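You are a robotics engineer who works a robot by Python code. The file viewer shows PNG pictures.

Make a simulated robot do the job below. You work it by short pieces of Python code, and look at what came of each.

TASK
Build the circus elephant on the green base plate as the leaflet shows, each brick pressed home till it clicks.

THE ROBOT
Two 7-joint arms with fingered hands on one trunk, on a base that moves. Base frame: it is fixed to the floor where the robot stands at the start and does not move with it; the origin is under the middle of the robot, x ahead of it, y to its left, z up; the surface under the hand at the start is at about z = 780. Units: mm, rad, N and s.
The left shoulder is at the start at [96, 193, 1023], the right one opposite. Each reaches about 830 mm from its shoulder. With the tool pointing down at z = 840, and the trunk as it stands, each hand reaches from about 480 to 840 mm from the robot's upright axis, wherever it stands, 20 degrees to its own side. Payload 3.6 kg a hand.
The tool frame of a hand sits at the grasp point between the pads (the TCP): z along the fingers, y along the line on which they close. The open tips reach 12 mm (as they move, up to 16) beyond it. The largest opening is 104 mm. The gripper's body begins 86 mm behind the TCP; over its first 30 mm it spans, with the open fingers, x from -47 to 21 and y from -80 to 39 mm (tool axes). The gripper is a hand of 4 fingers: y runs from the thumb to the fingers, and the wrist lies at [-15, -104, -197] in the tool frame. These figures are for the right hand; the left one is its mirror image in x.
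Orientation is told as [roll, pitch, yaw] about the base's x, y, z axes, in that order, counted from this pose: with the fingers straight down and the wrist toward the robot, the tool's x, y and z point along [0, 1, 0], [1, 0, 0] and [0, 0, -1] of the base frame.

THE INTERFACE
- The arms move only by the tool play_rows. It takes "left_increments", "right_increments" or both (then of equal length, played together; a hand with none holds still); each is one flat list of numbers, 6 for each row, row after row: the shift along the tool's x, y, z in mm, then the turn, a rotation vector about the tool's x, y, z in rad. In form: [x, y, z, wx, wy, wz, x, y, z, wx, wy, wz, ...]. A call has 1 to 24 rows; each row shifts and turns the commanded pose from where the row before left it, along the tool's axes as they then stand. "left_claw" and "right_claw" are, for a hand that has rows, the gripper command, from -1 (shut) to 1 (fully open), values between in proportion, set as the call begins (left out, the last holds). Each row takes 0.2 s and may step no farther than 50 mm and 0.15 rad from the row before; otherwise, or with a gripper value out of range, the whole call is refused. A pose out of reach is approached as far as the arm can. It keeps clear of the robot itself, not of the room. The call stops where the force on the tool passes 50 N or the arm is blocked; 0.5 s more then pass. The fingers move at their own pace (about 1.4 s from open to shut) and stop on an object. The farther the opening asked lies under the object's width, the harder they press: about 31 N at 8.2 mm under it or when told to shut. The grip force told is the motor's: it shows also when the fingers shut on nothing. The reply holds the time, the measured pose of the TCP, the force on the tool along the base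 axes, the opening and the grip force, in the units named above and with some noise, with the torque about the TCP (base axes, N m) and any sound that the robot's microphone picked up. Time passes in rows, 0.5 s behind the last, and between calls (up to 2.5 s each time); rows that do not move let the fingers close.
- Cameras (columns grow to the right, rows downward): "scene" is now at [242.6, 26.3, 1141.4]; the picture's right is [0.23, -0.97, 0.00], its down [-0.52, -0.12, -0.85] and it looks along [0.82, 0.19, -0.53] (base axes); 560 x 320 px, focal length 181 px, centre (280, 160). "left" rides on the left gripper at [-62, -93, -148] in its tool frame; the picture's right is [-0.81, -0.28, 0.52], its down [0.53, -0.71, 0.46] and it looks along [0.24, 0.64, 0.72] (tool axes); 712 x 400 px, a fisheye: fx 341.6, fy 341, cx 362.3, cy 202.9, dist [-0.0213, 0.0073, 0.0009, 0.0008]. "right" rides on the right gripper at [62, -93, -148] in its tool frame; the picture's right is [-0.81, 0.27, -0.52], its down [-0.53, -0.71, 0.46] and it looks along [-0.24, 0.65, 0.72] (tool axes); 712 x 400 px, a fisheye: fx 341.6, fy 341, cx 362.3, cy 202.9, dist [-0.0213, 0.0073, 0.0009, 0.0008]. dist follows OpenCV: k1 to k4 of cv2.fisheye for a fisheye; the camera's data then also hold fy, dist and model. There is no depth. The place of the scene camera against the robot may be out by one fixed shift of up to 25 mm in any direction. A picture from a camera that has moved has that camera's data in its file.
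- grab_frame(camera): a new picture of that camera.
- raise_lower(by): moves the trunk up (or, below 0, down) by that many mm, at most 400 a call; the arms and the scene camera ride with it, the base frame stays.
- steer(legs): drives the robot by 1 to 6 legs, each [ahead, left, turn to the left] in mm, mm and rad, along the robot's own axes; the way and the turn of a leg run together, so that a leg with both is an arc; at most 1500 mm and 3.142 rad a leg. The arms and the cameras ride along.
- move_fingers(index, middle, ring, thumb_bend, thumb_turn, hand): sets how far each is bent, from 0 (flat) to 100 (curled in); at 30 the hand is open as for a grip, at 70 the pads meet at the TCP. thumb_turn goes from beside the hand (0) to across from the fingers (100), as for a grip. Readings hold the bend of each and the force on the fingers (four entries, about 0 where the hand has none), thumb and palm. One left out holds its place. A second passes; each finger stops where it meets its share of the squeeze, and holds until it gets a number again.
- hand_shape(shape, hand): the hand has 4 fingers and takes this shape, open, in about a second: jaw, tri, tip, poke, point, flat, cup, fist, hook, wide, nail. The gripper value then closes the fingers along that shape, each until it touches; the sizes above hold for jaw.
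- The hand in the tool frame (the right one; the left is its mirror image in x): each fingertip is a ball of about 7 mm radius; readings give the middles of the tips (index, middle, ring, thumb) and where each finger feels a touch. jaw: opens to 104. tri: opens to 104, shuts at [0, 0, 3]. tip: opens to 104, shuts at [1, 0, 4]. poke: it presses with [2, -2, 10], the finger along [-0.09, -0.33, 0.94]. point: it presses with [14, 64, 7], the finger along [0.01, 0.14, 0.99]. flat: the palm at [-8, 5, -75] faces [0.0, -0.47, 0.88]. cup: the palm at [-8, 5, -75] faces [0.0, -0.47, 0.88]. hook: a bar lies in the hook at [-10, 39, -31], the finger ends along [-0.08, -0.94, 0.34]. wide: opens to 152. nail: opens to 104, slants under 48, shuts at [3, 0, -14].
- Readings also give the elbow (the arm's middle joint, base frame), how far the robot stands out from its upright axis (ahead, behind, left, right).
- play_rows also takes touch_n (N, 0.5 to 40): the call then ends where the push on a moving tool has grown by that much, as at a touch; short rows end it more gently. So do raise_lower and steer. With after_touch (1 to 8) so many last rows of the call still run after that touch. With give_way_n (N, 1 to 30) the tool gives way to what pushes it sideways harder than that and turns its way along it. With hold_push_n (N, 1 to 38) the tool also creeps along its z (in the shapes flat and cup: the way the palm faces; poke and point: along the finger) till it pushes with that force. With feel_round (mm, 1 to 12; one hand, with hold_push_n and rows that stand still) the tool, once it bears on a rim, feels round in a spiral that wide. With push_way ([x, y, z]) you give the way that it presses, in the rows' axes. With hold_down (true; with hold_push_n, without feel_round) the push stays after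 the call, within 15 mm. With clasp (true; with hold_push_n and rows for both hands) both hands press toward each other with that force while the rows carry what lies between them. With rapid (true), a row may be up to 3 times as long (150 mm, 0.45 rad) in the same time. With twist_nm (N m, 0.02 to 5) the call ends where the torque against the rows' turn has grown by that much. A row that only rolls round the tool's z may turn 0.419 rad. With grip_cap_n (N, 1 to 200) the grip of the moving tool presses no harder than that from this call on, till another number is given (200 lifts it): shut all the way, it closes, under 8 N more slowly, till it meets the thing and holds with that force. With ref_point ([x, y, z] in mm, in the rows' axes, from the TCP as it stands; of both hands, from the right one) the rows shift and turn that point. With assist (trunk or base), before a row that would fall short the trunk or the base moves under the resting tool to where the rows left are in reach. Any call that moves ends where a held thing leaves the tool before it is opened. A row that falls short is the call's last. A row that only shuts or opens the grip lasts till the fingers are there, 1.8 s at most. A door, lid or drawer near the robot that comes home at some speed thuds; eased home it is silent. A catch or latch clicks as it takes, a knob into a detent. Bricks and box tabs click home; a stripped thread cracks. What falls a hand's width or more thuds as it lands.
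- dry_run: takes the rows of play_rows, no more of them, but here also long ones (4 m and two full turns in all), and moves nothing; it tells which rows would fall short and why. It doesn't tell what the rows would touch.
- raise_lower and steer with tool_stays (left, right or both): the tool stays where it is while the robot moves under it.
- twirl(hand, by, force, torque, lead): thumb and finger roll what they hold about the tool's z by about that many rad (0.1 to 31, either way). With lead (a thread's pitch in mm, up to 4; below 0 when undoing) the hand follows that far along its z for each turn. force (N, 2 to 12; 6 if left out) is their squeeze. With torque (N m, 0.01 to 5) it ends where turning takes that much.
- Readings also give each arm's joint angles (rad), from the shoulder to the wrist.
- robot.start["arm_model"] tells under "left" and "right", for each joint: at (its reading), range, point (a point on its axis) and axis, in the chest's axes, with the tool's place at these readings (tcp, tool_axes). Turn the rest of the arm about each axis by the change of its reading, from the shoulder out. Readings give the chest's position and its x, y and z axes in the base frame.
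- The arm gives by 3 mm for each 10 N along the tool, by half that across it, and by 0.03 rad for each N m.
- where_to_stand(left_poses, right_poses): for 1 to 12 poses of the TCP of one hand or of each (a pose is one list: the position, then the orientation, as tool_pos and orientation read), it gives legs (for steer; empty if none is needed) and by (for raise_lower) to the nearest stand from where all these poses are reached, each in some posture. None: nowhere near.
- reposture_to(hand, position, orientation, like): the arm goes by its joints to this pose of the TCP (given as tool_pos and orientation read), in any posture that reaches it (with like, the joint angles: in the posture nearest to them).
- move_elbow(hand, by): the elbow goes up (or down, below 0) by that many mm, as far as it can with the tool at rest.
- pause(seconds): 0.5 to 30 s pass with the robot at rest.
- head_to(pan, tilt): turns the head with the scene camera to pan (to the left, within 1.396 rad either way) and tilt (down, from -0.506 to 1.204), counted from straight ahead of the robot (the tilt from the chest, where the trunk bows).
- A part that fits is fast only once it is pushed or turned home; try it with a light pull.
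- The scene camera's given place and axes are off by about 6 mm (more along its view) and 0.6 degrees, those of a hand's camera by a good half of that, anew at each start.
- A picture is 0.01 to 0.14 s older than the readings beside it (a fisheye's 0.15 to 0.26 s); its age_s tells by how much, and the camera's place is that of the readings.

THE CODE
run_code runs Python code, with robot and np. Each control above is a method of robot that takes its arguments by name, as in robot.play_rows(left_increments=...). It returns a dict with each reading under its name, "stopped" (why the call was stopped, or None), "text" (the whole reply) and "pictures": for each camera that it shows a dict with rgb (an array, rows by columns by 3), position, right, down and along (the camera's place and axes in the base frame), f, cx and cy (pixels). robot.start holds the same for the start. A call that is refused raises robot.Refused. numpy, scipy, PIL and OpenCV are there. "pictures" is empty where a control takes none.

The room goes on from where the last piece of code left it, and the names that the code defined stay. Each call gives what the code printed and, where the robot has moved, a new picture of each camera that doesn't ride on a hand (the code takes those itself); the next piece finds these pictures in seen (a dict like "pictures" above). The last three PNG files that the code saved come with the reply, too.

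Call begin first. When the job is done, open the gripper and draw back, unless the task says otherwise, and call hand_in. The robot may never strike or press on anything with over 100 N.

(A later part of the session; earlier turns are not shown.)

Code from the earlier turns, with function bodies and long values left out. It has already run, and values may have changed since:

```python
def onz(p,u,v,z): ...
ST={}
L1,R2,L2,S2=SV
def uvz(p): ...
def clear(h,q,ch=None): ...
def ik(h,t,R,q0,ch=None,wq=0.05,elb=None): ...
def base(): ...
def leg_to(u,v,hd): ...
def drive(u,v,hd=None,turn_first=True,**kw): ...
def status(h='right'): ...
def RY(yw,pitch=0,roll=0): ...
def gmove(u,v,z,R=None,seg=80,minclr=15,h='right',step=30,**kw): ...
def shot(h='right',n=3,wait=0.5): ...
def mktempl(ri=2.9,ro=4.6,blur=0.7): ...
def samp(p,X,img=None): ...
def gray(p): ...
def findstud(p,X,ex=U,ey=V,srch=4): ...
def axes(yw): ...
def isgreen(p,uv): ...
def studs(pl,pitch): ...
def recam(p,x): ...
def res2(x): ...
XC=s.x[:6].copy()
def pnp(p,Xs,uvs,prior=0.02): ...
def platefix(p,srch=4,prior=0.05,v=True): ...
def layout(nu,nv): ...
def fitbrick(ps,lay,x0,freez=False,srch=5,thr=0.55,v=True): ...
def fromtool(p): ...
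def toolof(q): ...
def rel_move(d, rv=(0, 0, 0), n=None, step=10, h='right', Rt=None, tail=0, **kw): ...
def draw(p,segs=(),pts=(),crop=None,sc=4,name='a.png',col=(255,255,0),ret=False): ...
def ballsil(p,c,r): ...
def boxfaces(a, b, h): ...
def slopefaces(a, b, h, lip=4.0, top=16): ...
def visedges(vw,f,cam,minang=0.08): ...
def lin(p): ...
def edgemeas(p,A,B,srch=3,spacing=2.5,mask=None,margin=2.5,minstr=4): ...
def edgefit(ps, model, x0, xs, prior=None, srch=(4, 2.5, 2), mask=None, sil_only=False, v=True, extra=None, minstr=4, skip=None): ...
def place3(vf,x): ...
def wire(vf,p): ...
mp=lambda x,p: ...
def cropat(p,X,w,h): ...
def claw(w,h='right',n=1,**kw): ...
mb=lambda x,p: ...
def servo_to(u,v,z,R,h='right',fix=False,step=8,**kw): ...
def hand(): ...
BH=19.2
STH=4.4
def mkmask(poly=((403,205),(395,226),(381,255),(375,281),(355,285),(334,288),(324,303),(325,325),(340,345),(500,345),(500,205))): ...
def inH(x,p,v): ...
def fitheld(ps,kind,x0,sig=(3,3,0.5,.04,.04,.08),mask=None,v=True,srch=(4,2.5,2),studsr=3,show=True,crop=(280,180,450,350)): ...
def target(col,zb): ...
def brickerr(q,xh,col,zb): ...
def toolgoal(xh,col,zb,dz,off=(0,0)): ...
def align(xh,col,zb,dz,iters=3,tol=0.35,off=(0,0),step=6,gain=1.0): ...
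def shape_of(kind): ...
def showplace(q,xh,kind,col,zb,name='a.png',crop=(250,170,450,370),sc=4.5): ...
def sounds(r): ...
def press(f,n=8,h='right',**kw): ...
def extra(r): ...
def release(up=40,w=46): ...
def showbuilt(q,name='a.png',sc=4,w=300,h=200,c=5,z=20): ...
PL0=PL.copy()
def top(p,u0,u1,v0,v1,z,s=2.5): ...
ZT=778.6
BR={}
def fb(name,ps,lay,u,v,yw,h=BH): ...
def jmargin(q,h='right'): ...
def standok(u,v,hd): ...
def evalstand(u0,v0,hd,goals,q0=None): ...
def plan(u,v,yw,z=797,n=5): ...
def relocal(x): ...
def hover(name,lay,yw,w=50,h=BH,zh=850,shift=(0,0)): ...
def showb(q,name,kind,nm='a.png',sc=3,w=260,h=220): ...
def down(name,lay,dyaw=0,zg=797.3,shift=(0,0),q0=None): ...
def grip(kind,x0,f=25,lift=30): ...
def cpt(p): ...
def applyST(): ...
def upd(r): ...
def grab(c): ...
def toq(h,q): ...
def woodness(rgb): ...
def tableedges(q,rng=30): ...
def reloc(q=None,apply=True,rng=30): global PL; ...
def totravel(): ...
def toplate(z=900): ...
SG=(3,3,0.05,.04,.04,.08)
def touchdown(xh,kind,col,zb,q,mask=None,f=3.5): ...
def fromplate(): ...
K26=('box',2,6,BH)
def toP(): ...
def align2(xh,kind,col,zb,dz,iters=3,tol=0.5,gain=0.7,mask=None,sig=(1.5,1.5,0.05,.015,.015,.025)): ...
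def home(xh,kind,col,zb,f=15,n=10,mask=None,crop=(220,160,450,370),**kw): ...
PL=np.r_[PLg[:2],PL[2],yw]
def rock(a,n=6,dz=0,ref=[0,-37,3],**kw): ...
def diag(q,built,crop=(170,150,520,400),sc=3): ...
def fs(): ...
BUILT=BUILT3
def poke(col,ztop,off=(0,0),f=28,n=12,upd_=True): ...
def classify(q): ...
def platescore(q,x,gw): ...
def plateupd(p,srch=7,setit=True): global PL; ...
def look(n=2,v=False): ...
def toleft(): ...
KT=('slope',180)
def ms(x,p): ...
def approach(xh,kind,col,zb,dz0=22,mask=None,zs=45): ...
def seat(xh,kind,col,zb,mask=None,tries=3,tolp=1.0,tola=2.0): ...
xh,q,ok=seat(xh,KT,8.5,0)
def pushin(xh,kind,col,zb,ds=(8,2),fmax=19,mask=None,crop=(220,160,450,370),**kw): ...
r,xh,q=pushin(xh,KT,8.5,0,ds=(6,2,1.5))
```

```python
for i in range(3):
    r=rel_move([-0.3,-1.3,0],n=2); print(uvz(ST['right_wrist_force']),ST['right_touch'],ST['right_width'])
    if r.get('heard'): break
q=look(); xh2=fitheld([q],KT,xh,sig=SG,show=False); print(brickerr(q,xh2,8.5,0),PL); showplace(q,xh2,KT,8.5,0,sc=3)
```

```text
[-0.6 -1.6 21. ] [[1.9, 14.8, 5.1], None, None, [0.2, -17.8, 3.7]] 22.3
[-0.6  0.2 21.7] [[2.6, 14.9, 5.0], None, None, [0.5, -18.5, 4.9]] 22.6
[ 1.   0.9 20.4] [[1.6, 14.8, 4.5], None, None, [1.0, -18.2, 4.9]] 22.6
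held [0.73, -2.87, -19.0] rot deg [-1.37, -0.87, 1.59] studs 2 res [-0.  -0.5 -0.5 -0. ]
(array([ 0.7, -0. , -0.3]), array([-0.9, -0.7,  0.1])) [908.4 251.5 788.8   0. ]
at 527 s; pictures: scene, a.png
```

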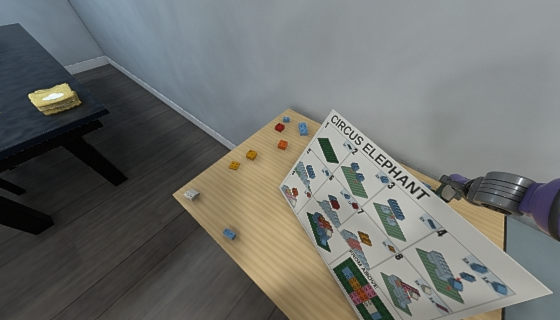

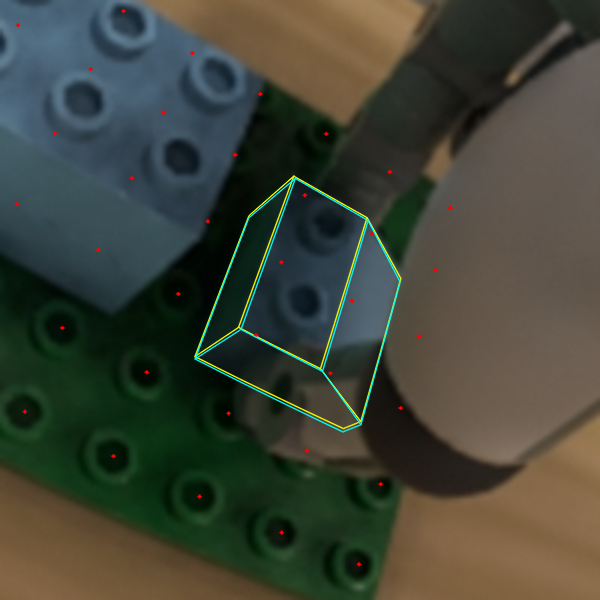

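```python
def release(up=40,w=46):
    for i in range(3):
        f=ST['right_wrist_force'][2]
        if f<3: break
        rel_move([0,0,0.36*(f-1)],step=3)
    claw(0,n=1,grip_cap_n=6); r=claw(w,n=3); print('open',ST['right_width'],ST['right_wrist_force'],ST['right_finger forces'])
    r=rel_move([0,0,up],step=6,touch_n=6); print(r['stopped'],ST['right_finger forces'])
release(up=55); BUILT.append((KT,8.5,0))
upd(robot.hand_shape(shape='poke',hand='right')); upd(robot.pause(seconds=0.5))
def check(kind,col,zb,q):
    (vv,ff),sl=shape_of(kind); x0=np.r_[uvz(target(col,zb+sl[0,2]+0.3)[0]),PL[3]]
    x=fitbrick([q],sl[:,:2],x0,v=False,srch=3); d=x-x0; print('check',col,zb,'du,dv',d[:2].round(2),'yaw',round(np.degrees(d[3]),1))
gmove(895,170,870,RY(0)); q=look(); check(KT,8.5,0,q); showbuilt(q,sc=3,w=300,h=220,name='b.png')
r,q=poke(8,BH,off=(0,-1),f=26); draw(q,crop=(200,150,500,400),sc=2)
```

```text
open 47.9 [-0.3, -0.6, 0.4] [0.0, 0.0, 0.0, 0.0, 0.0, 0.1]
None [0.0, 0.0, 0.0, 0.0, 0.1, 0.0]
uvz [893.3 172.6 870.6] ori [0.002, -0.002, 0.003] F [-0.   0.4  0. ] w 0.0 g 0.1 clr 90 10 cam 91 elb [ 630.  -42. 1206.] q [1.9, 1.6, -2.0, 1.87, -2.47, 0.85, -1.7] 
check 8.5 0 du,dv [-0.1  0.3] yaw -0.5
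uvz [909.5 189.5 830.5] ori [0.0, 0.001, 0.056] F [0.7 0.8 0. ] w 0.0 g 0.0 clr 91 10 cam 91 elb [ 658.  -14. 1198.] q [1.82, 1.47, -2.03, 1.73, -2.52, 0.73, -1.63] 
tip at touch [ 3.6  0.7 15.8] [[5.0, 3.6, 10.4], None, None, None]
uvz [913.8 195.3 820.3] ori [0.007, -0.012, 0.055] F [-0.8 -4.4 26.9] w 0.0 g 0.1 clr 89 9 cam 91 elb [ 666.   -2. 1194.] q [1.78, 1.43, -2.03, 1.68, -2.57, 0.7, -1.56] 
[26.4, 0.0, 0.1, 0.0, 0.1, 0.0] [-1.9, -4.0, 26.9] [[5.2, 2.8, 9.4], None, None, None]
tip pressed [ 1.1  0.9 14.2]
[0.1, 0.0, 0.1, 0.0, 0.1, 0.0] [0.2, 0.3, -0.8] None
[0.1, 0.0, 0.1, 0.0, 0.1, 0.0] [0.1, -0.3, -0.1] None
at 548 s; pictures: scene, b.png, a.png
```

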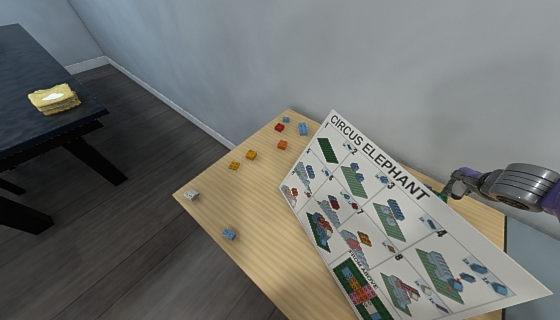

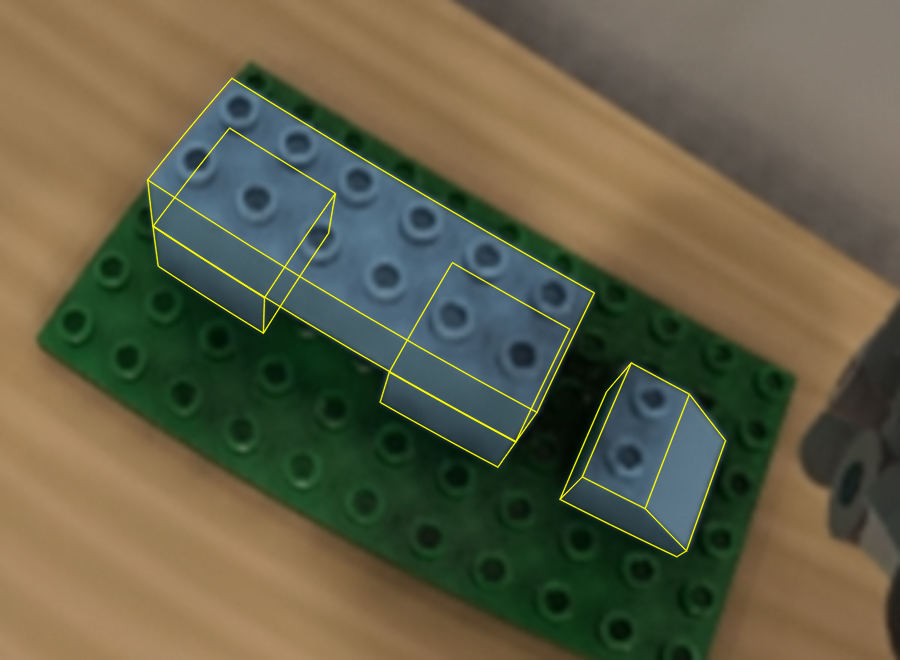

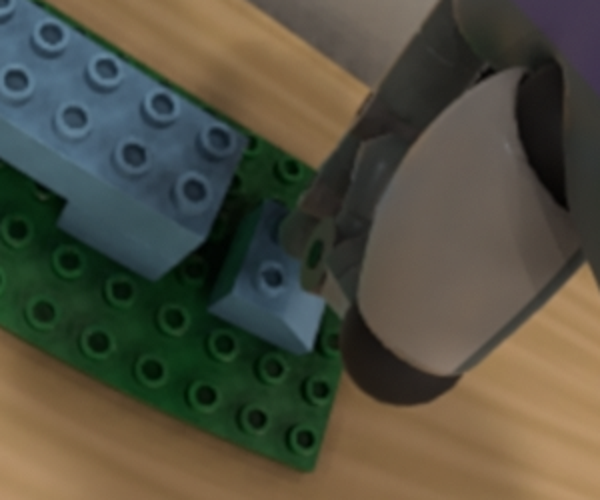

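```python
def tipto(col,ztop,off,dz):
    for i in range(2):
        q=look(); t,Rt=toolof(q); B,Rb=target(col,ztop); P_=B+Rb@np.array([off[0],off[1],dz]); d=uvz(P_-(t+Rt@np.array(ST['right_fingertips'][0])))
        rel_move(d*(1 if i==0 else 0.7),Rt=Rt,step=5,touch_n=3)
def tiprel(col,ztop):
    q=look(); t,Rt=toolof(q); B,Rb=target(col,ztop); o=Rb.T@(t+Rt@np.array(ST['right_fingertips'][0])-B); tc=ST.get('right_touch')
    print('tip',o,'touch',[None if x is None else (Rb.T@(t+Rt@np.array(x)-B)).round(1).tolist() for x in tc] if tc else None,'F',uvz(ST['right_mean force']),'plate',PL[:2].round(1),round(np.degrees(PL[3]),1)); return q
tipto(8.5,0,(-2,-12),36)
rel_move([0,0,-20],step=1,touch_n=2.5); q=tiprel(8.5,0)
for i in range(4):
    r=rel_move([0,0.9,-2.5],n=2); q=tiprel(8.5,0)
    if r.get('heard') or ST['right_mean force'][2]>20: break
draw(q,crop=(200,150,500,400),sc=2)
```

```text
tip [ -2.3 -12.1  22.8] touch [[2.3, -8.9, 14.4], None, None, None] F [ 0.3 -0.   0.3] plate [905.2 245.9] 3.6
>>> HEARD click
tip [ -1.9 -12.4  22.1] touch [[1.8, -9.5, 13.9], None, None, None] F [ 0.8 -2.1  6.2] plate [904.5 247.5] 3.7
at 556 s; pictures: scene, a.png
```

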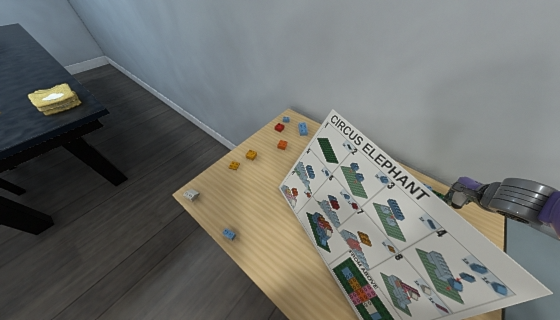

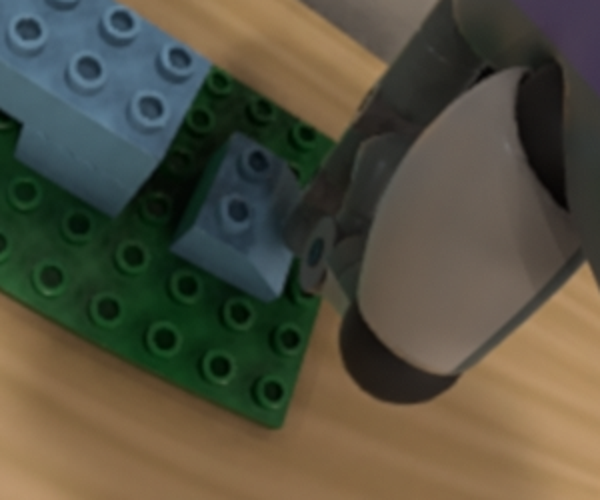

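```python
rel_move([0,-2,8],n=3); rel_move([0,0,50],step=10)
gmove(895,170,880,RY(0)); q=look(); check(KT,8.5,0,q); check(K26,3.5,BH,q); print(PL-PL0,np.degrees(PL[3]))
a_=uvz(onz(L1,1120/2,762/2,803)); b_=uvz(onz(L1,1151/2,754/2,803)); print(a_,b_); d=b_-a_; yw=np.degrees(np.arctan2(d[1],d[0])); print(yw)
BR['b12']=np.array([(a_[0]+b_[0])/2,(a_[1]+b_[1])/2,ZT+BH+STH-0.4,np.radians(yw)])
plan(428,612,yw)
fromplate(); upd(robot.hand_shape(shape='tip',hand='right')); claw(50,n=3)
```

```text
uvz [895.1 168.8 881.8] ori [-0.001, -0.001, 0.004] F [ 0.1 -0.2  0.2] w 0.0 g 0.1 clr 94 10 cam 91 elb [ 628.  -46. 1208.] q [1.82, 1.62, -1.89, 1.89, -2.44, 0.88, -1.74] 
check 8.5 0 du,dv [ 0.1 -0.1] yaw 0.8
check 3.5 19.2 du,dv [ 0.2 -0.1] yaw -0.1
[-11.2  -0.6   0.    0.1] 3.6648854261273347
[425.4 620.  803. ] [428.9 604.  803. ]
-77.67590813610121
[121, 1017, -58] (154, np.float64(0.2), [1.99, 0.22, -2.36, 1.69, -2.25, 1.22, -0.7])
[64, 995, -43] (154, np.float64(0.2), [1.99, 0.38, -2.37, 1.7, -2.21, 1.27, -0.62])
[237, 1083, -73] (154, np.float64(0.2), [1.99, 0.3, -2.37, 1.76, -2.44, 1.12, -0.85])
[27, 924, -43] (154, np.float64(0.2), [1.99, 0.13, -2.37, 1.58, -2.05, 1.28, -0.57])
[101, 1066, -43] (154, np.float64(0.2), [1.99, 0.61, -2.37, 1.75, -2.34, 1.21, -0.73])
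uvz [875.9 226.9 999.8] ori [0.004, 0.002, -0.001] F [0.2 0.5 0.7] w 0.0 g 0.1 clr 120 13 cam 91 elb [ 634.  -42. 1221.] q [1.95, 1.61, -1.62, 2.07, -2.22, 1.28, -1.86] 
uvz [ 833.9  262.  1148.4] ori [0.003, -0.004, 0.205] F [ 0.7 -0.7  1. ] w 0.0 g 0.1 clr 150 3 cam 91 elb [ 646.  -27. 1234.] q [2.14, 1.53, -1.28, 2.12, -1.9, 1.62, -2.14] 
uvz [ 803.3  369.3 1159.8] ori [0.009, 0.0, 0.513] F [ 0.7 -1.3 -0.4] w 0.0 g 0.0 clr 139 16 cam 91 elb [ 690.   38. 1247.] q [2.17, 1.28, -1.31, 2.08, -1.84, 1.56, -2.19]
at 568 s; pictures: scene
```

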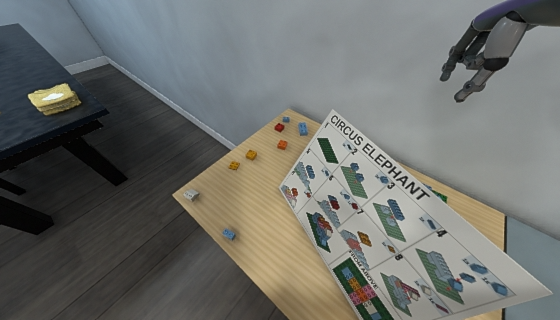

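```python
toleft(); drive(90,1020,-48); status()
gmove(420,600,1050,RY(-62)); gmove(425,612,940,RY(-77))
K12=('box',2,1,BH)
q,ok=hover('b12',layout(2,1),-77.7); showb(q,'b12',K12)
```

```text
base [128.  396.6   0. ] 24.8 None 570.5
base [106.6 894.9   0. ] -10.0 None 576.3
base [  92.3 1017.     0. ] -47.5 None 580.0
uvz [ 326.5  510.6 1158.9] ori [0.009, -0.001, -0.753] F [-0.7  0.1 -0.6] w 49.3 g 0.0 clr 366 16 cam 91 elb [ -23.  520. 1245.] q [2.17, 1.28, -1.31, 2.08, -1.84, 1.56, -2.19] 
uvz [ 419.4  599.4 1047.9] ori [-0.002, 0.0, -1.079] F [0.4 0.9 0. ] w 49.3 g 0.0 clr 271 16 cam 91 elb [ 118.  523. 1225.] q [2.0, 0.83, -1.5, 2.09, -2.16, 1.75, -1.45] 
uvz [426.1 611.5 938.5] ori [0.004, -0.001, -1.343] F [ 0.8 -0.1  0.2] w 49.3 g 0.1 clr 221 16 cam 91 elb [ 157.  540. 1169.] q [1.78, 0.7, -1.61, 1.98, -2.35, 1.79, -1.11] 
uvz [426.3 611.2 932.6] ori [-0.001, 0.001, -1.352] F [-0.  -0.2 -0.4] w 49.3 g 0.0 clr 216 16 cam 91 elb [ 157.  543. 1162.] q [1.77, 0.69, -1.62, 1.96, -2.36, 1.78, -1.1] 
uvz [412.7 616.4 851.3] ori [-0.001, 0.001, -1.358] F [ 0.3 -0.3  0.1] w 49.3 g 0.2 clr 191 16 cam 91 elb [ 153.  546. 1127.] q [1.64, 0.67, -1.71, 1.9, -2.5, 1.68, -1.01] 
fit [425.71, 611.67, 801.8] yaw -78.54 n 2 rms 0.02
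at 587 s; pictures: scene, a.png
```

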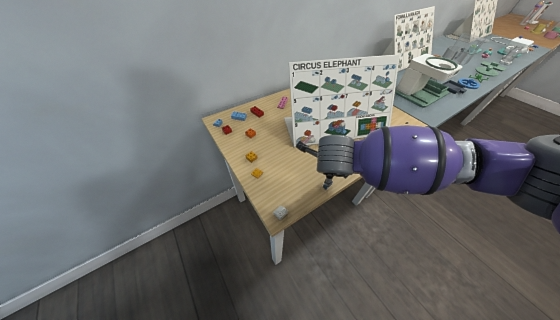

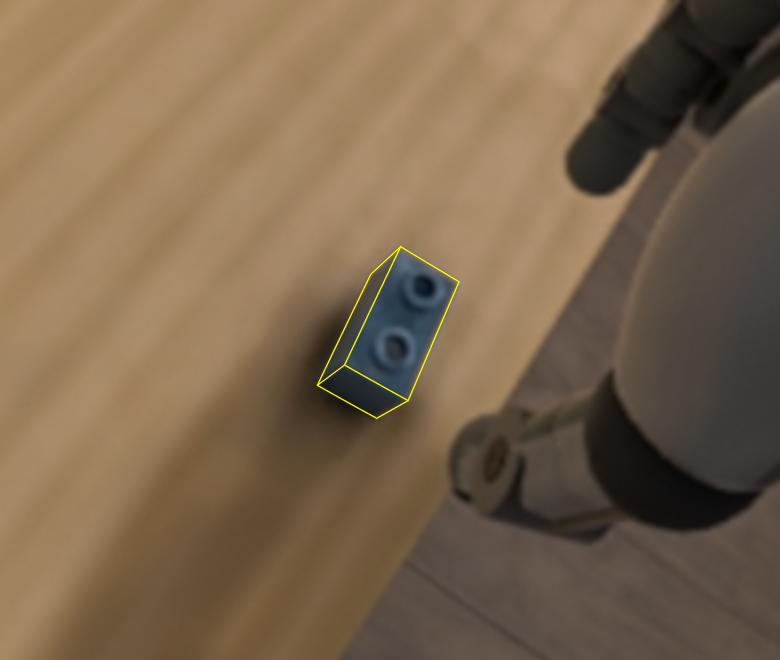

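```python
q,ok=down('b12',layout(2,1),shift=(0,0),zg=795.5)
if ok: xh,q2=grip(K12,[0,0,0,0,0,0],f=16)
```

```text
fit [426.86, 612.28, 801.8] yaw -79.15 n 2 rms 0.15
uvz [425.2 611.6 795.4] ori [-0.001, 0.002, -1.369] F [ 0.2  0.4 -0.6] w 49.3 g 0.0 clr 157 16 cam 91 elb [ 164.  566. 1099.] q [1.55, 0.6, -1.75, 1.73, -2.57, 1.56, -1.0] 
tool [426.7 611.8 796.8] [ -0.    0.  -78.4] brick [426.9 612.3]
{'wrist_force': [0.2, 0.4, -0.6], 'moment': [-0.01, 0.0, 0.0], 'width': 27.6, 'finger_force': 16.1, 'bend': [60.0, 100.0, 100.0, 60.0, 100.0], 'finger forces': [14.5, 0.0, 0.0, 0.1, 14.5, 0.0], 'fingertips': [[-0.2, 20.2, 4.2], [-9.6, -2.7, -58.3], [-25.3, -4.2, -65.4], [-0.1, -20.0, 3.9]], 'touch': [[0.6, 16.0, 4.3], None, None, [0.1, -15.6, 3.2]]} []
{'wrist_force': [0.5, -1.4, 0.3], 'moment': [0.0, -0.05, 0.02], 'width': 27.4, 'finger_force': 16.1, 'bend': [60.0, 100.0, 100.0, 60.0, 100.0], 'finger forces': [14.5, 0.1, 0.0, 0.0, 14.5, 0.1], 'fingertips': [[-0.2, 20.2, 4.2], [-9.6, -2.7, -58.3], [-25.3, -4.2, -65.4], [-0.1, -20.0, 3.9]], 'touch': [[0.6, 16.1, 3.8], None, None, [0.0, -14.7, 3.5]]} []
held [1.94, -0.94, -18.57] rot deg [0.32, 0.61, -1.49] studs 2 res [ 0.  0. -0.  0.]
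at 598 s; pictures: scene, a.png
```

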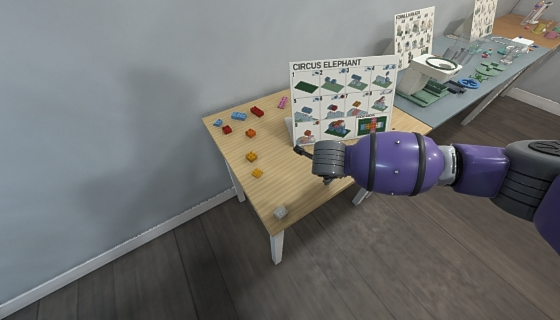

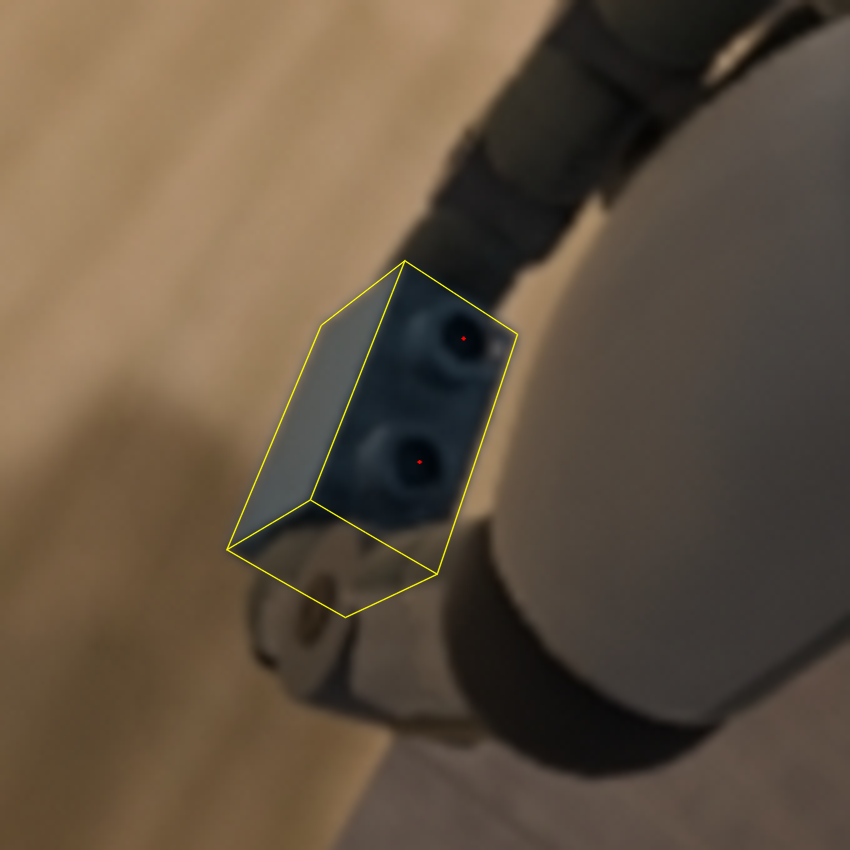

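```python
xh[2]=-17.3; xh=fitheld([q2],K12,xh,sig=SG,show=False)
gmove(425,612,950); gmove(400,570,1100,RY(-60)); totravel(); toP(); toplate()
p=shot(); plateupd(p)
xh,q=approach(xh,K12,8,BH,dz0=22,zs=45)
xh,q=touchdown(xh,K12,8,BH,q); showplace(q,xh,K12,8,BH,sc=3.5); hand()
```

```text
held [1.04, -0.51, -17.3] rot deg [0.16, 0.86, -1.71] studs 2 res [ 0.1  0.1  0.1 -0.1]
uvz [427.8 613.2 949.2] ori [0.002, 0.0, -1.377] F [ 0.1  0.1 -0.1] w 27.2 g 15.8 clr 226 16 cam 91 elb [ 161.  544. 1178.] q [1.83, 0.68, -1.62, 1.98, -2.3, 1.81, -1.07] 
uvz [ 399.1  567.8 1099.9] ori [0.0, -0.002, -1.041] F [0.7 0.5 0.1] w 27.2 g 16.1 clr 300 16 cam 91 elb [  82.  517. 1245.] q [2.09, 0.95, -1.44, 2.08, -2.06, 1.73, -1.62] 
uvz [ 328.6  511.9 1161.6] ori [0.01, 0.0, -0.736] F [ 0.2 -0.5 -0.2] w 27.2 g 16.1 clr 365 16 cam 91 elb [ -22.  517. 1246.] q [2.17, 1.27, -1.3, 2.07, -1.83, 1.56, -2.21] 
base [103.5 932.2   0. ] -47.7 None 605.9
base [104.6 334.2   0. ] 24.2 None 613.4
base [206.1 298.5   0. ] 23.7 None 615.2
base [242.7 296.5   0. ] 23.9 None 616.5
uvz [ 800.7  359.9 1159.9] ori [0.008, 0.002, 0.508] F [0.3 0.1 0.3] w 26.9 g 16.2 clr 139 16 cam 91 elb [ 681.   31. 1248.] q [2.17, 1.27, -1.3, 2.07, -1.83, 1.56, -2.2] 
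uvz [ 850.2  260.  1149.1] ori [0.003, 0.002, 0.172] F [ 0.3  0.3 -0.2] w 26.9 g 15.2 clr 151 3 cam 91 elb [ 647.  -19. 1238.] q [2.12, 1.47, -1.28, 2.02, -1.92, 1.62, -2.15] 
uvz [878.9 225.4 997.3] ori [-0.003, 0.0, -0.001] F [ 0.4  0.4 -0.3] w 26.9 g 15.8 clr 123 13 cam 91 elb [ 631.  -40. 1216.] q [1.8, 1.57, -1.47, 2.03, -2.22, 1.26, -1.87] 
uvz [895.5 199.3 897.9] ori [0.006, -0.005, 0.0] F [-0.   0.4  0.4] w 26.9 g 16.2 clr 93 10 cam 91 elb [ 636.  -36. 1202.] q [1.6, 1.54, -1.58, 1.88, -2.4, 0.97, -1.75] 
plate [904.7 246.1] 3.46 moved from start [-12.2  -2.8] n 34 med 0.14
held [1.03, -0.8, -17.31] rot deg [0.15, 1.03, -0.44] studs 2 res [ 0.   0.   0.5 -0.2]
uvz [905.6 197.6 864.9] ori [-0.009, -0.012, 0.064] F [-0.4  0.8 -0.2] w 26.9 g 15.8 clr 90 10 cam 91 elb [ 639.  -26. 1194.] q [1.54, 1.48, -1.61, 1.78, -2.46, 0.85, -1.76] 
 err [-0.88, -1.79, 44.47] [-0.49, 0.41, -0.43] held [1.12, -0.76] [0.2, 0.9, -0.4]
 err [-0.33, 0.24, 22.7] [1.05, -0.7, -1.45] held [1.16, -0.1] [0.8, 0.9, -2.1]
 err [-0.14, 0.16, 22.8] [0.97, -0.6, -1.63] held [1.19, -0.13] [0.8, 0.9, -2.2]
 err [0.24, 0.31, 7.73] [-0.47, -0.12, 1.55] held [1.24, -0.4] [0.7, 1.0, -0.8]
 err [0.89, -0.31, 6.73] [-0.0, 0.12, 0.43] held [1.3, -0.44] [0.7, 0.8, -1.0]
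 err [0.34, 0.43, 7.76] [-0.09, 0.37, 0.69] held [1.3, -0.75] [0.8, 0.9, -0.2]
 err [-0.41, 0.16, 7.81] [0.48, -0.18, 0.26] held [1.3, -0.71] [0.9, 1.0, -0.2]
uvz [907.  199.3 822.9] ori [-0.005, -0.015, 0.068] F [ 0.6 -0.8  0. ] w 27.1 g 15.6 clr 80 9 cam 91 elb [ 652.  -13. 1175.] q [1.45, 1.42, -1.64, 1.7, -2.57, 0.77, -1.65] stopped in row 11 (right hand): the force on the tool changed by as much as was asked; the commanded pose now lies on the row's line, as far along as the tool got
held [1.32, -1.24, -17.31] rot deg [-0.47, 1.14, -0.06] studs 2 res [-0.1  0.   0.4 -0.3]
at touch [0.09, 0.12, 2.63] [-1.01, 0.08, 0.42]
{'wrist_force': [-0.1, 0.5, -0.2], 'moment': [-0.01, 0.0, -0.01], 'width': 27.1, 'finger_force': 16.2, 'bend': [60.0, 100.0, 100.0, 59.0, 100.0], 'finger forces': [14.7, 0.0, 0.0, 0.1, 14.7, 0.0], 'fingertips': [[-0.2, 20.2, 4.2], [-9.7, -2.0, -58.9], [-25.3, -4.2, -65.4], [-1.3, -19.7, 1.5]], 'touch': [[-0.2, 15.8, 3.3], None, None, [-0.7, -14.4, 2.1]]} []
at 635 s; pictures: scene, a.png
```

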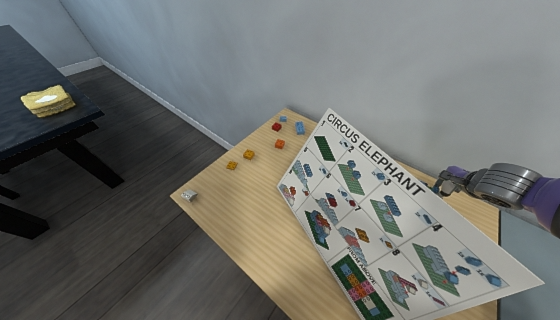

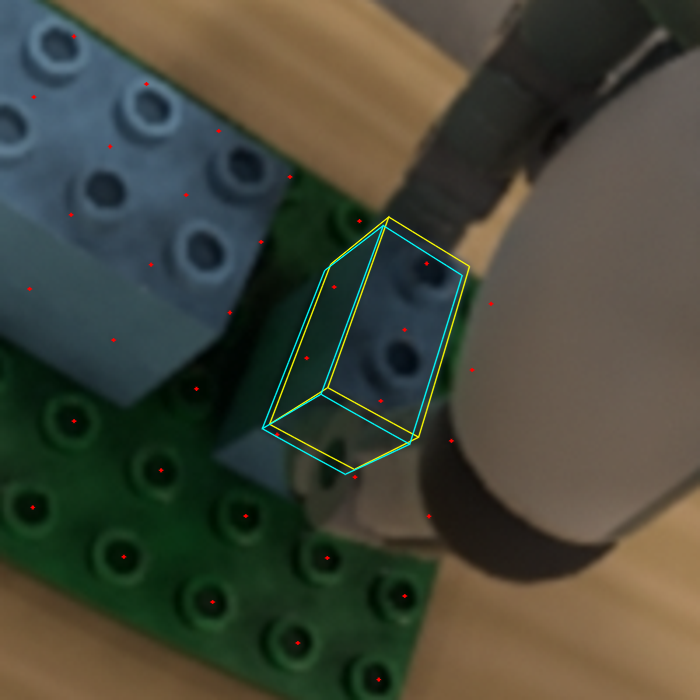

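```python
r,xh,q=pushin(xh,K12,8,BH,ds=(5,2,2),fmax=12)
```

```text
F [-1.8, 0.7, 6.8] 27.1
>>> HEARD click
F [-1.9, -0.4, 7.0] 27.1
uvz [906.6 200.4 818.7] ori [-0.003, -0.017, 0.068] F [-1.7 -0.9  7. ] w 27.1 g 16.0 clr 78 9 cam 91 elb [ 653.  -11. 1175.] q [1.44, 1.41, -1.64, 1.69, -2.58, 0.76, -1.64] 
{'wrist_force': [-1.9, -0.4, 7.0], 'moment': [-0.04, 0.02, 0.0], 'width': 27.1, 'finger_force': 16.0, 'bend': [60.0, 100.0, 100.0, 59.0, 100.0], 'finger forces': [14.7, 0.0, 0.1, 0.0, 15.7, 0.1], 'fingertips': [[0.1, 20.0, 2.5], [-9.7, -2.0, -58.9], [-25.3, -4.2, -65.4], [-1.3, -19.7, 1.5]], 'touch': [[-0.3, 16.2, 3.2], None, None, [-1.2, -14.9, 2.2]]} [('heard', 'click')]
held [1.72, -1.53, -17.31] rot deg [-0.25, 0.93, 0.66] studs 2 res [-0.2  0.   0.  -0.2]
pressed [0.76, -0.07, -0.61] [-0.81, -0.47, 1.1] [-1.22, -0.97, 6.28]
at 637 s; pictures: scene, a.png
```

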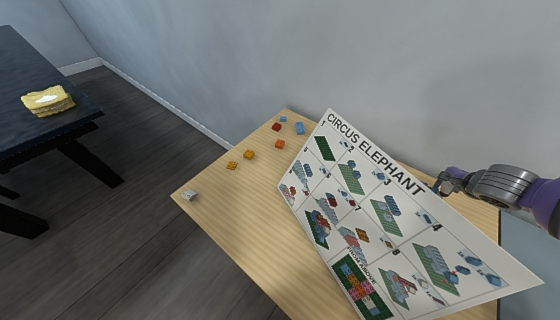

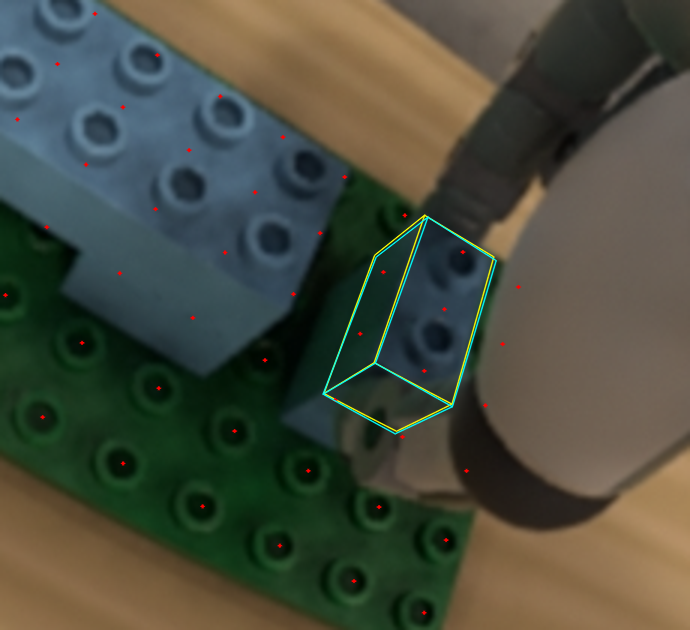

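```python
release(up=50); BUILT.append((K12,8,BH))
gmove(895,170,890,RY(0)); q=look(); check(K12,8,BH,q); check(K26,3.5,BH,q); print(PL-PL0,np.degrees(PL[3])); showbuilt(q,sc=2.5,w=300,h=220)
plan(918,710,-46.5); print(); plan(927,809,-52); print(); plan(860,792,4.5); print(); plan(860,792,-85.5)
fromplate(); upd(robot.hand_shape(shape='tri',hand='right')); claw(50,n=3)
```

```text
open 45.3 [0.0, 0.4, 1.1] [0.1, 0.1, 0.0, 0.1, 0.0, 0.0]
None [0.0, 0.0, 0.0, 0.0, 0.1, 0.0]
uvz [896.4 169.8 890. ] ori [-0.001, -0.004, 0.002] F [ 0.2  0.4 -0.2] w 45.3 g 0.0 clr 96 10 cam 91 elb [ 624.  -45. 1210.] q [1.52, 1.59, -1.55, 1.86, -2.41, 0.89, -1.77] 
check 8 19.2 du,dv [-0.2  0.4] yaw 1.1
check 3.5 19.2 du,dv [ 0.  -0.1] yaw -0.2
[-12.   -0.2   0.    0.1] 3.4806815526873045
[494, 1133, -27] (103, np.float64(0.19), [2.0, 0.91, -2.38, 1.77, -2.58, 0.97, -1.05])
[475, 1121, -42] (118, np.float64(0.18), [1.99, 0.43, -2.38, 1.5, -2.38, 0.85, -1.12])
[510, 1193, -42] (135, np.float64(0.18), [1.99, 0.62, -2.39, 1.5, -2.44, 0.75, -1.23])
[546, 1085, -42] (88, np.float64(0.19), [1.99, 0.55, -2.38, 1.84, -2.57, 1.06, -0.95])
[543, 1162, -57] (135, np.float64(0.17), [1.99, 0.29, -2.39, 1.46, -2.4, 0.76, -1.22])

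[551, 1150, -47] (183, np.float64(0.2), [1.99, 0.3, -2.37, 1.76, -2.44, 1.12, -0.85])
[499, 1118, -32] (167, np.float64(0.19), [1.99, 0.46, -2.37, 1.79, -2.4, 1.19, -0.77])
[439, 1156, -17] (189, np.float64(0.19), [2.0, 0.82, -2.37, 1.73, -2.42, 1.1, -0.87])
[522, 1194, -32] (192, np.float64(0.19), [1.99, 0.7, -2.38, 1.81, -2.51, 1.1, -0.89])
[445, 1218, -32] (221, np.float64(0.17), [1.99, 0.54, -2.39, 1.46, -2.31, 0.91, -1.06])

[394, 1168, -21] (125, np.float64(0.19), [2.0, 1.08, -2.38, 1.68, -2.64, 0.33, -1.81])
[307, 1096, -21] (124, np.float64(0.16), [2.0, 0.72, -2.4, 1.45, -2.47, 0.34, -1.72])
[474, 1161, -21] (114, np.float64(0.05), [1.84, 1.34, -2.22, 1.95, -2.81, 0.46, -1.85])
[314, 1176, -21] (142, np.float64(0.12), [2.0, 0.82, -2.45, 1.33, -2.1, 0.16, -2.16])

[552, 1221, -51] (198, np.float64(0.2), [1.99, 0.38, -2.37, 1.7, -2.21, 1.27, -0.62])
[505, 1156, -51] (198, np.float64(0.2), [1.99, 0.13, -2.37, 1.58, -2.05, 1.28, -0.57])
[440, 1202, -51] (198, np.float64(0.05), [2.0, -0.02, -2.51, 1.19, -1.8, 1.06, -0.82])
uvz [ 876.1  227.1 1001.4] ori [0.005, 0.0, 0.001] F [ 1.2  0.1 -0.8] w 45.3 g 0.1 clr 122 13 cam 91 elb [ 628.  -40. 1219.] q [1.66, 1.57, -1.32, 2.04, -2.21, 1.27, -1.88] 
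uvz [ 833.3  260.3 1149.8] ori [-0.003, 0.006, 0.208] F [-0.7 -1.1 -0.4] w 45.3 g 0.1 clr 150 3 cam 91 elb [ 648.  -22. 1229.] q [1.88, 1.48, -1.01, 2.08, -1.91, 1.65, -2.16] 
uvz [ 795.3  358.8 1159.5] ori [0.004, 0.005, 0.498] F [-0.8 -0.5 -0.4] w 45.3 g 0.2 clr 136 3 cam 91 elb [ 682.   34. 1232.] q [2.0, 1.26, -1.1, 2.1, -1.86, 1.63, -2.2]
at 652 s; pictures: scene, a.png
```

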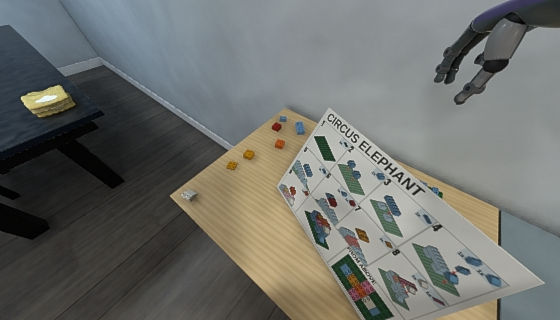

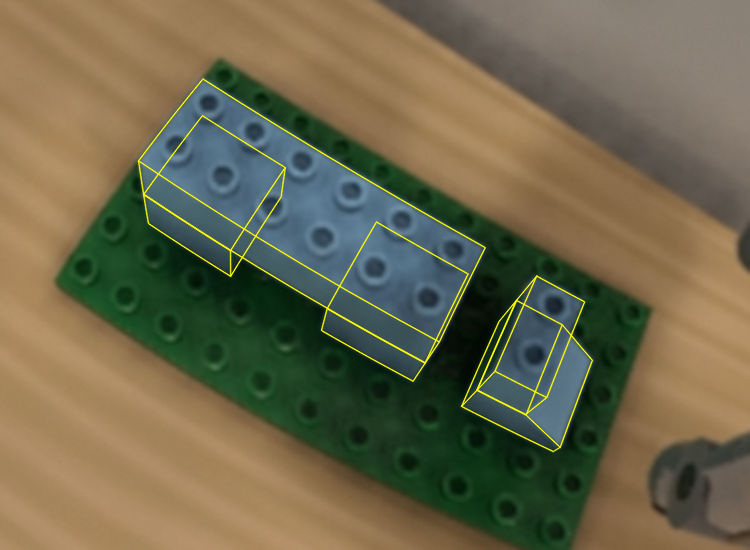

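```python
def toP():
    b,h=base(); b=uvz(b)
    if b[0]>210 and b[1]>900: drive(200,1045,min(-60,np.degrees(h)))
    b=uvz(base()[0])
    if b[1]>960: drive(110,930)
    drive(110,330,25); drive(205,300); drive(243,298); status()
def toside(u,v,hd):
    toleft(); drive(200,1040,-60); drive(u,v,hd,turn_first=False); status()
toside(480,1120,-45)
gmove(800,720,1120,RY(-42)); gmove(890,720,950,RY(-46))
K24=('box',2,4,BH)
q,ok=hover('b24',layout(2,4),-46.5); showb(q,'b24',K24,w=360,h=260,sc=2.3)
```

```text
base [124.4 406.9   0. ] 23.9 None 653.9
base [107.6 893.6   0. ] -9.9 None 659.6
base [ 201.3 1043.6    0. ] -59.9 None 664.1
base [ 480.3 1123.4    0. ] -44.9 None 668.0
uvz [ 738.8  630.2 1160. ] ori [0.006, 0.003, -0.7] F [-0.2  0.  -0.5] w 50.1 g 0.1 clr 123 16 cam 91 elb [ 395.  615. 1233.] q [2.0, 1.26, -1.1, 2.09, -1.86, 1.63, -2.2] 
uvz [ 800.   719.4 1119.1] ori [-0.004, -0.001, -0.735] F [ 0.1 -0.2 -0.3] w 50.1 g 0.1 clr 146 16 cam 91 elb [ 494.  618. 1225.] q [1.95, 0.96, -1.18, 2.18, -2.03, 1.76, -1.84] 
uvz [889.2 719.  951.1] ori [0.005, 0.003, -0.799] F [-1.1 -0.1 -1.2] w 50.1 g 0.0 clr 137 16 cam 91 elb [ 552.  647. 1149.] q [1.69, 0.73, -1.42, 1.87, -2.43, 1.47, -1.72] 
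uvz [921.  708.5 929.5] ori [-0.005, -0.003, -0.812] F [-0.8  0.6 -0.2] w 50.1 g 0.0 clr 123 9 cam 91 elb [ 577.  657. 1144.] q [1.67, 0.65, -1.44, 1.7, -2.46, 1.41, -1.75] 
uvz [903.8 708.4 850.3] ori [0.002, 0.002, -0.812] F [-0.4  0.1  0.2] w 50.1 g 0.1 clr 109 9 cam 91 elb [ 561.  660. 1108.] q [1.54, 0.65, -1.5, 1.65, -2.59, 1.27, -1.67] 
fit [920.22, 709.59, 801.8] yaw -46.73 n 8 rms 0.12
at 676 s; pictures: scene, a.png
```

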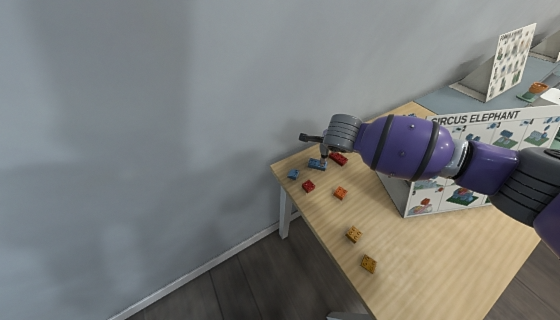

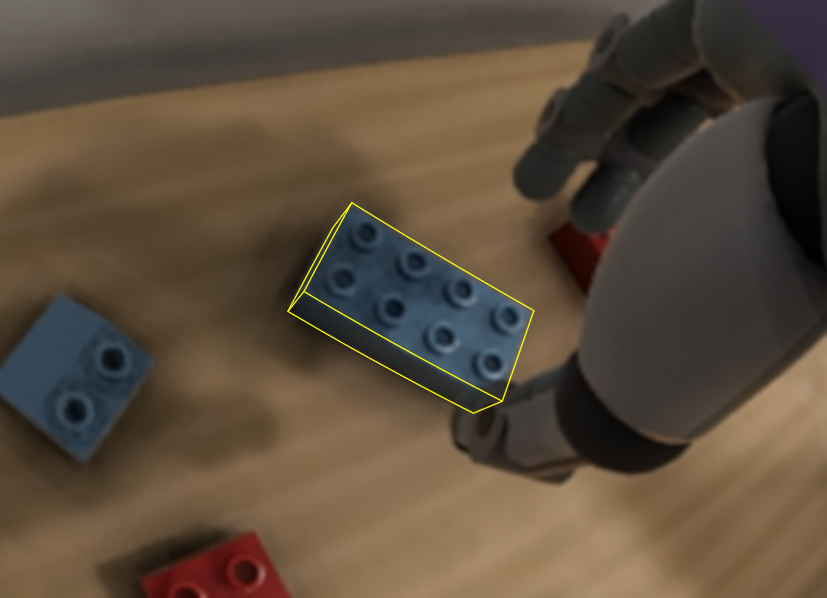

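```python
def touchc(n=4):
    T=[]
    for i in range(n):
        upd(robot.pause(seconds=0.5)); tc=ST.get('right_touch')
        if tc and tc[3] is not None:
            fy=[x[1] for x in tc[:2] if x is not None]
            if fy: T.append((np.mean(fy)+tc[3][1])/2)
    return np.mean(T) if T else None
def grip(kind,x0,f=22,lift=30,show=True,crop=(280,180,450,350)):
    claw(0,n=6,grip_cap_n=5); claw(0,n=4,grip_cap_n=f)
    q=recam(shot(),XC); t,_=toolof(q); x0=np.array(x0,float); x0[2]=ZT-0.3-(0.65*t[2]+0.35*ST['right_tool_pos'][2])
    rel_move([0,0,lift],step=5); q2=recam(shot(),XC); hand(); print('touch centre',touchc())
    return fitheld([q2],kind,x0,sig=SG,show=show,crop=crop),q2
q,ok=down('b24',layout(2,4),shift=(1.5,0),zg=796)
if ok: xh,q2=grip(K24,[-2,0,0,0,0,0],f=22,crop=(250,170,440,340))
```

```text
fit [919.36, 710.57, 801.8] yaw -46.89 n 6 rms 0.19
uvz [918.5 708.  794.6] ori [-0.008, 0.006, -0.813] F [-0.1  0.5 -0.2] w 50.1 g 0.1 clr 102 9 cam 91 elb [ 580.  685. 1083.] q [1.47, 0.56, -1.54, 1.46, -2.65, 1.16, -1.67] 
tool [919.8 707.5 796.7] [ -0.4   0.3 -46.5] brick [920.4 709.5]
{'wrist_force': [0.0, -0.1, 0.2], 'moment': [-0.01, 0.01, 0.01], 'width': 23.8, 'finger_force': 22.2, 'bend': [61.0, 61.0, 100.0, 59.0, 100.0], 'finger forces': [10.3, 10.4, 0.0, 0.1, 20.6, 0.1], 'fingertips': [[8.5, 19.4, 3.6], [-8.9, 18.7, 4.6], [-24.5, -3.9, -66.0], [0.4, -22.5, 2.5]], 'touch': [[7.6, 14.7, 4.4], [-9.3, 14.9, 3.7], None, [0.9, -17.2, 3.3]]} []
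touch centre -1.2312499999999997
held [-0.4, 0.69, -17.76] rot deg [0.3, 0.79, -0.43] studs 4 res [-0.1  0.1 -0.   0.  -0.2 -0.4 -0.1 -0. ]
at 690 s; pictures: scene, a.png
```

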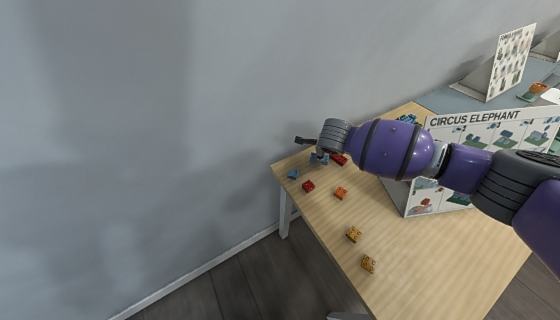

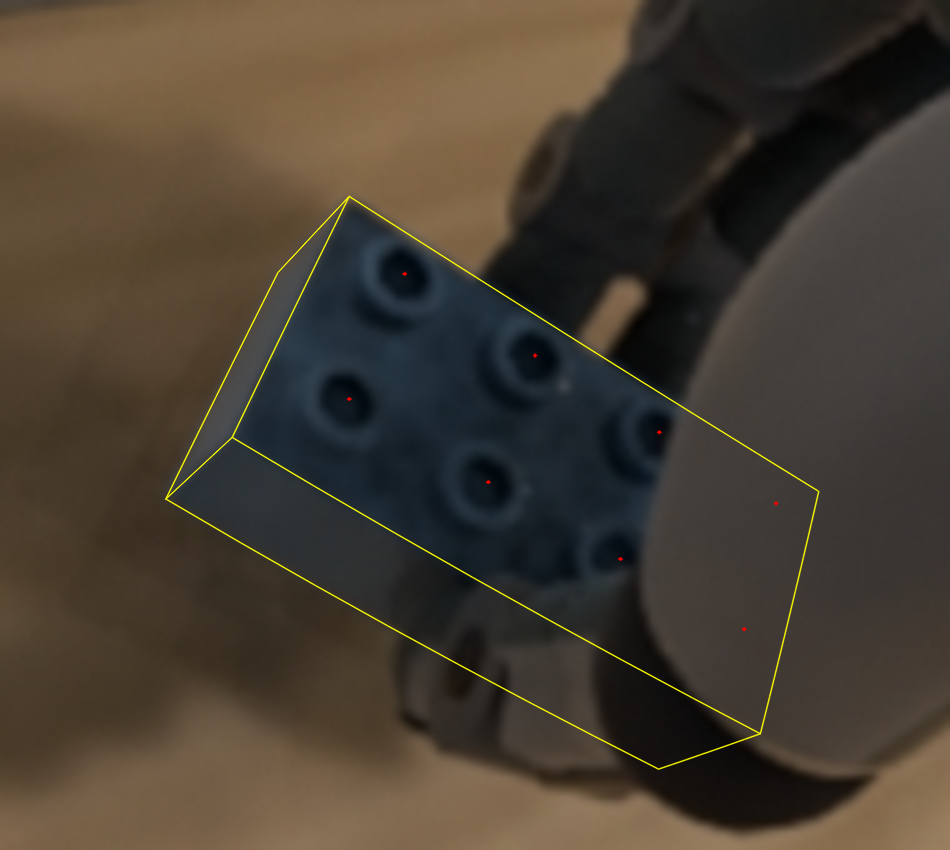

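```python
xh[2]=-17.3; xh=fitheld([q2],K24,xh,sig=SG,show=False)
gmove(900,720,950); gmove(800,720,1130,RY(-42)); totravel(); toP(); toplate(z=920)
p=shot(); plateupd(p)
xh,q=approach(xh,K24,6.5,2*BH,dz0=20,zs=40)
xh,q=touchdown(xh,K24,6.5,2*BH,q); showplace(q,xh,K24,6.5,2*BH,sc=3.5,crop=(220,160,450,370)); hand()
```

```text
held [-0.73, 0.75, -17.3] rot deg [0.2, 0.9, -0.49] studs 4 res [ 0.   0.2 -0.  -0.  -0.1 -0.4 -0.  -0. ]
uvz [899.  719.4 947.7] ori [-0.006, 0.003, -0.812] F [-0.3 -0.6  0.8] w 23.5 g 22.3 clr 136 9 cam 91 elb [ 564.  649. 1153.] q [1.69, 0.7, -1.43, 1.82, -2.43, 1.48, -1.72] 
uvz [ 801.1  717.8 1131.3] ori [0.0, 0.001, -0.736] F [-0.2  0.3  0. ] w 23.3 g 22.2 clr 152 16 cam 91 elb [ 492.  620. 1230.] q [1.98, 0.95, -1.18, 2.16, -2.0, 1.77, -1.86] 
uvz [ 739.3  630.1 1158.9] ori [0.004, 0.002, -0.706] F [ 0.5 -0.7  0. ] w 23.3 g 21.9 clr 122 16 cam 91 elb [ 396.  615. 1231.] q [1.97, 1.25, -1.07, 2.1, -1.87, 1.64, -2.2] 
base [ 202.7 1044.     0. ] -59.7 None 700.3
base [111.5 933.5   0. ] -59.9 None 702.4
base [100.7 327.7   0. ] 23.8 None 710.9
base [203.3 300.    0. ] 23.7 None 712.6
base [240.5 294.2   0. ] 24.1 None 713.9
uvz [ 794.5  362.6 1159.9] ori [0.003, 0.002, 0.493] F [ 0.1 -0.2  0. ] w 22.7 g 22.2 clr 133 3 cam 91 elb [ 682.   41. 1230.] q [1.97, 1.25, -1.07, 2.1, -1.87, 1.64, -2.2] 
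uvz [ 850.5  260.2 1150.4] ori [-0.006, -0.004, 0.167] F [-0.  -0.6 -0.2] w 22.5 g 22.0 clr 147 3 cam 91 elb [ 647.  -17. 1231.] q [1.91, 1.46, -1.05, 2.02, -1.95, 1.64, -2.17] 
uvz [ 880.5  227.  1001.2] ori [0.002, 0.004, -0.002] F [1.  0.7 0.1] w 22.0 g 22.2 clr 125 13 cam 91 elb [ 628.  -37. 1214.] q [1.59, 1.56, -1.25, 2.01, -2.21, 1.26, -1.9] 
uvz [895.3 197.9 918.7] ori [-0.001, -0.008, -0.001] F [-0.5  0.3 -0.7] w 22.0 g 21.9 clr 97 10 cam 91 elb [ 628.  -35. 1204.] q [1.43, 1.56, -1.35, 1.9, -2.36, 1.01, -1.8] 
plate [904.3 248.8] 3.35 moved from start [-12.6  -0.1] n 32 med 0.25
held [-0.86, 1.62, -17.31] rot deg [0.6, 0.69, -0.84] studs 4 res [ 0.1  0.1  0.4 -0.3  0.3 -0.   0.4 -0.1]
uvz [904.7 222.3 880.3] ori [-0.009, -0.008, 0.072] F [ 0.3 -0.1 -0.3] w 22.0 g 22.1 clr 84 10 cam 91 elb [ 645.  -15. 1187.] q [1.38, 1.45, -1.38, 1.8, -2.43, 0.93, -1.81] 
 err [-2.7, 2.44, 40.75] [-0.15, 0.11, -0.05] held [-0.85, 1.6] [0.5, 0.9, -0.8]
 err [1.25, -0.48, 18.98] [-0.53, 0.2, -0.14] held [-0.73, 0.85] [0.3, 0.8, -0.9]
 err [1.2, -1.15, 19.02] [-0.5, 0.38, 1.32] held [-0.75, 0.25] [0.3, 1.0, 0.6]
 err [-0.48, 0.54, 7.97] [-0.32, 0.35, 0.41] held [-0.82, 0.2] [0.3, 1.1, 0.7]
 err [0.23, 0.28, 8.14] [0.45, -0.03, -0.89] held [-0.8, 0.49] [0.3, 1.0, -0.1]
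 err [0.07, 0.05, 7.5] [0.14, -0.89, -0.35] held [-0.8, 0.49] [0.2, 1.0, -0.2]
 err [0.29, 0.16, 6.82] [0.11, 0.54, 0.12] held [-0.76, 0.51] [0.3, 0.9, -0.1]
uvz [907.8 224.7 843.9] ori [0.002, -0.012, 0.065] F [-0.1  1.   1.4] w 22.1 g 21.6 clr 77 9 cam 91 elb [ 654.   -6. 1175.] q [1.42, 1.4, -1.51, 1.73, -2.5, 0.85, -1.72] stopped in row 8 (right hand): the force on the tool changed by as much as was asked; the commanded pose now lies on the row's line, as far along as the tool got
held [-0.73, 0.51, -17.35] rot deg [0.32, 1.07, -0.19] studs 4 res [-0.3  0.   0.2 -0.2  0.3 -0.2  0.4 -0.1]
at touch [0.08, 1.63, 5.03] [0.28, 0.08, 0.09]
{'wrist_force': [0.9, -0.4, 0.2], 'moment': [-0.04, -0.05, 0.02], 'width': 22.1, 'finger_force': 21.8, 'bend': [61.0, 61.0, 100.0, 60.0, 100.0], 'finger forces': [10.9, 10.4, 0.0, 0.0, 21.0, 0.1], 'fingertips': [[7.6, 17.7, 3.7], [-8.7, 19.4, 4.0], [-24.5, -3.9, -66.0], [-0.2, -20.5, 2.2]], 'touch': [[8.0, 15.4, 3.6], [-8.6, 15.7, 4.5], None, [-0.3, -17.4, 2.5]]} []
at 732 s; pictures: scene, a.png
```

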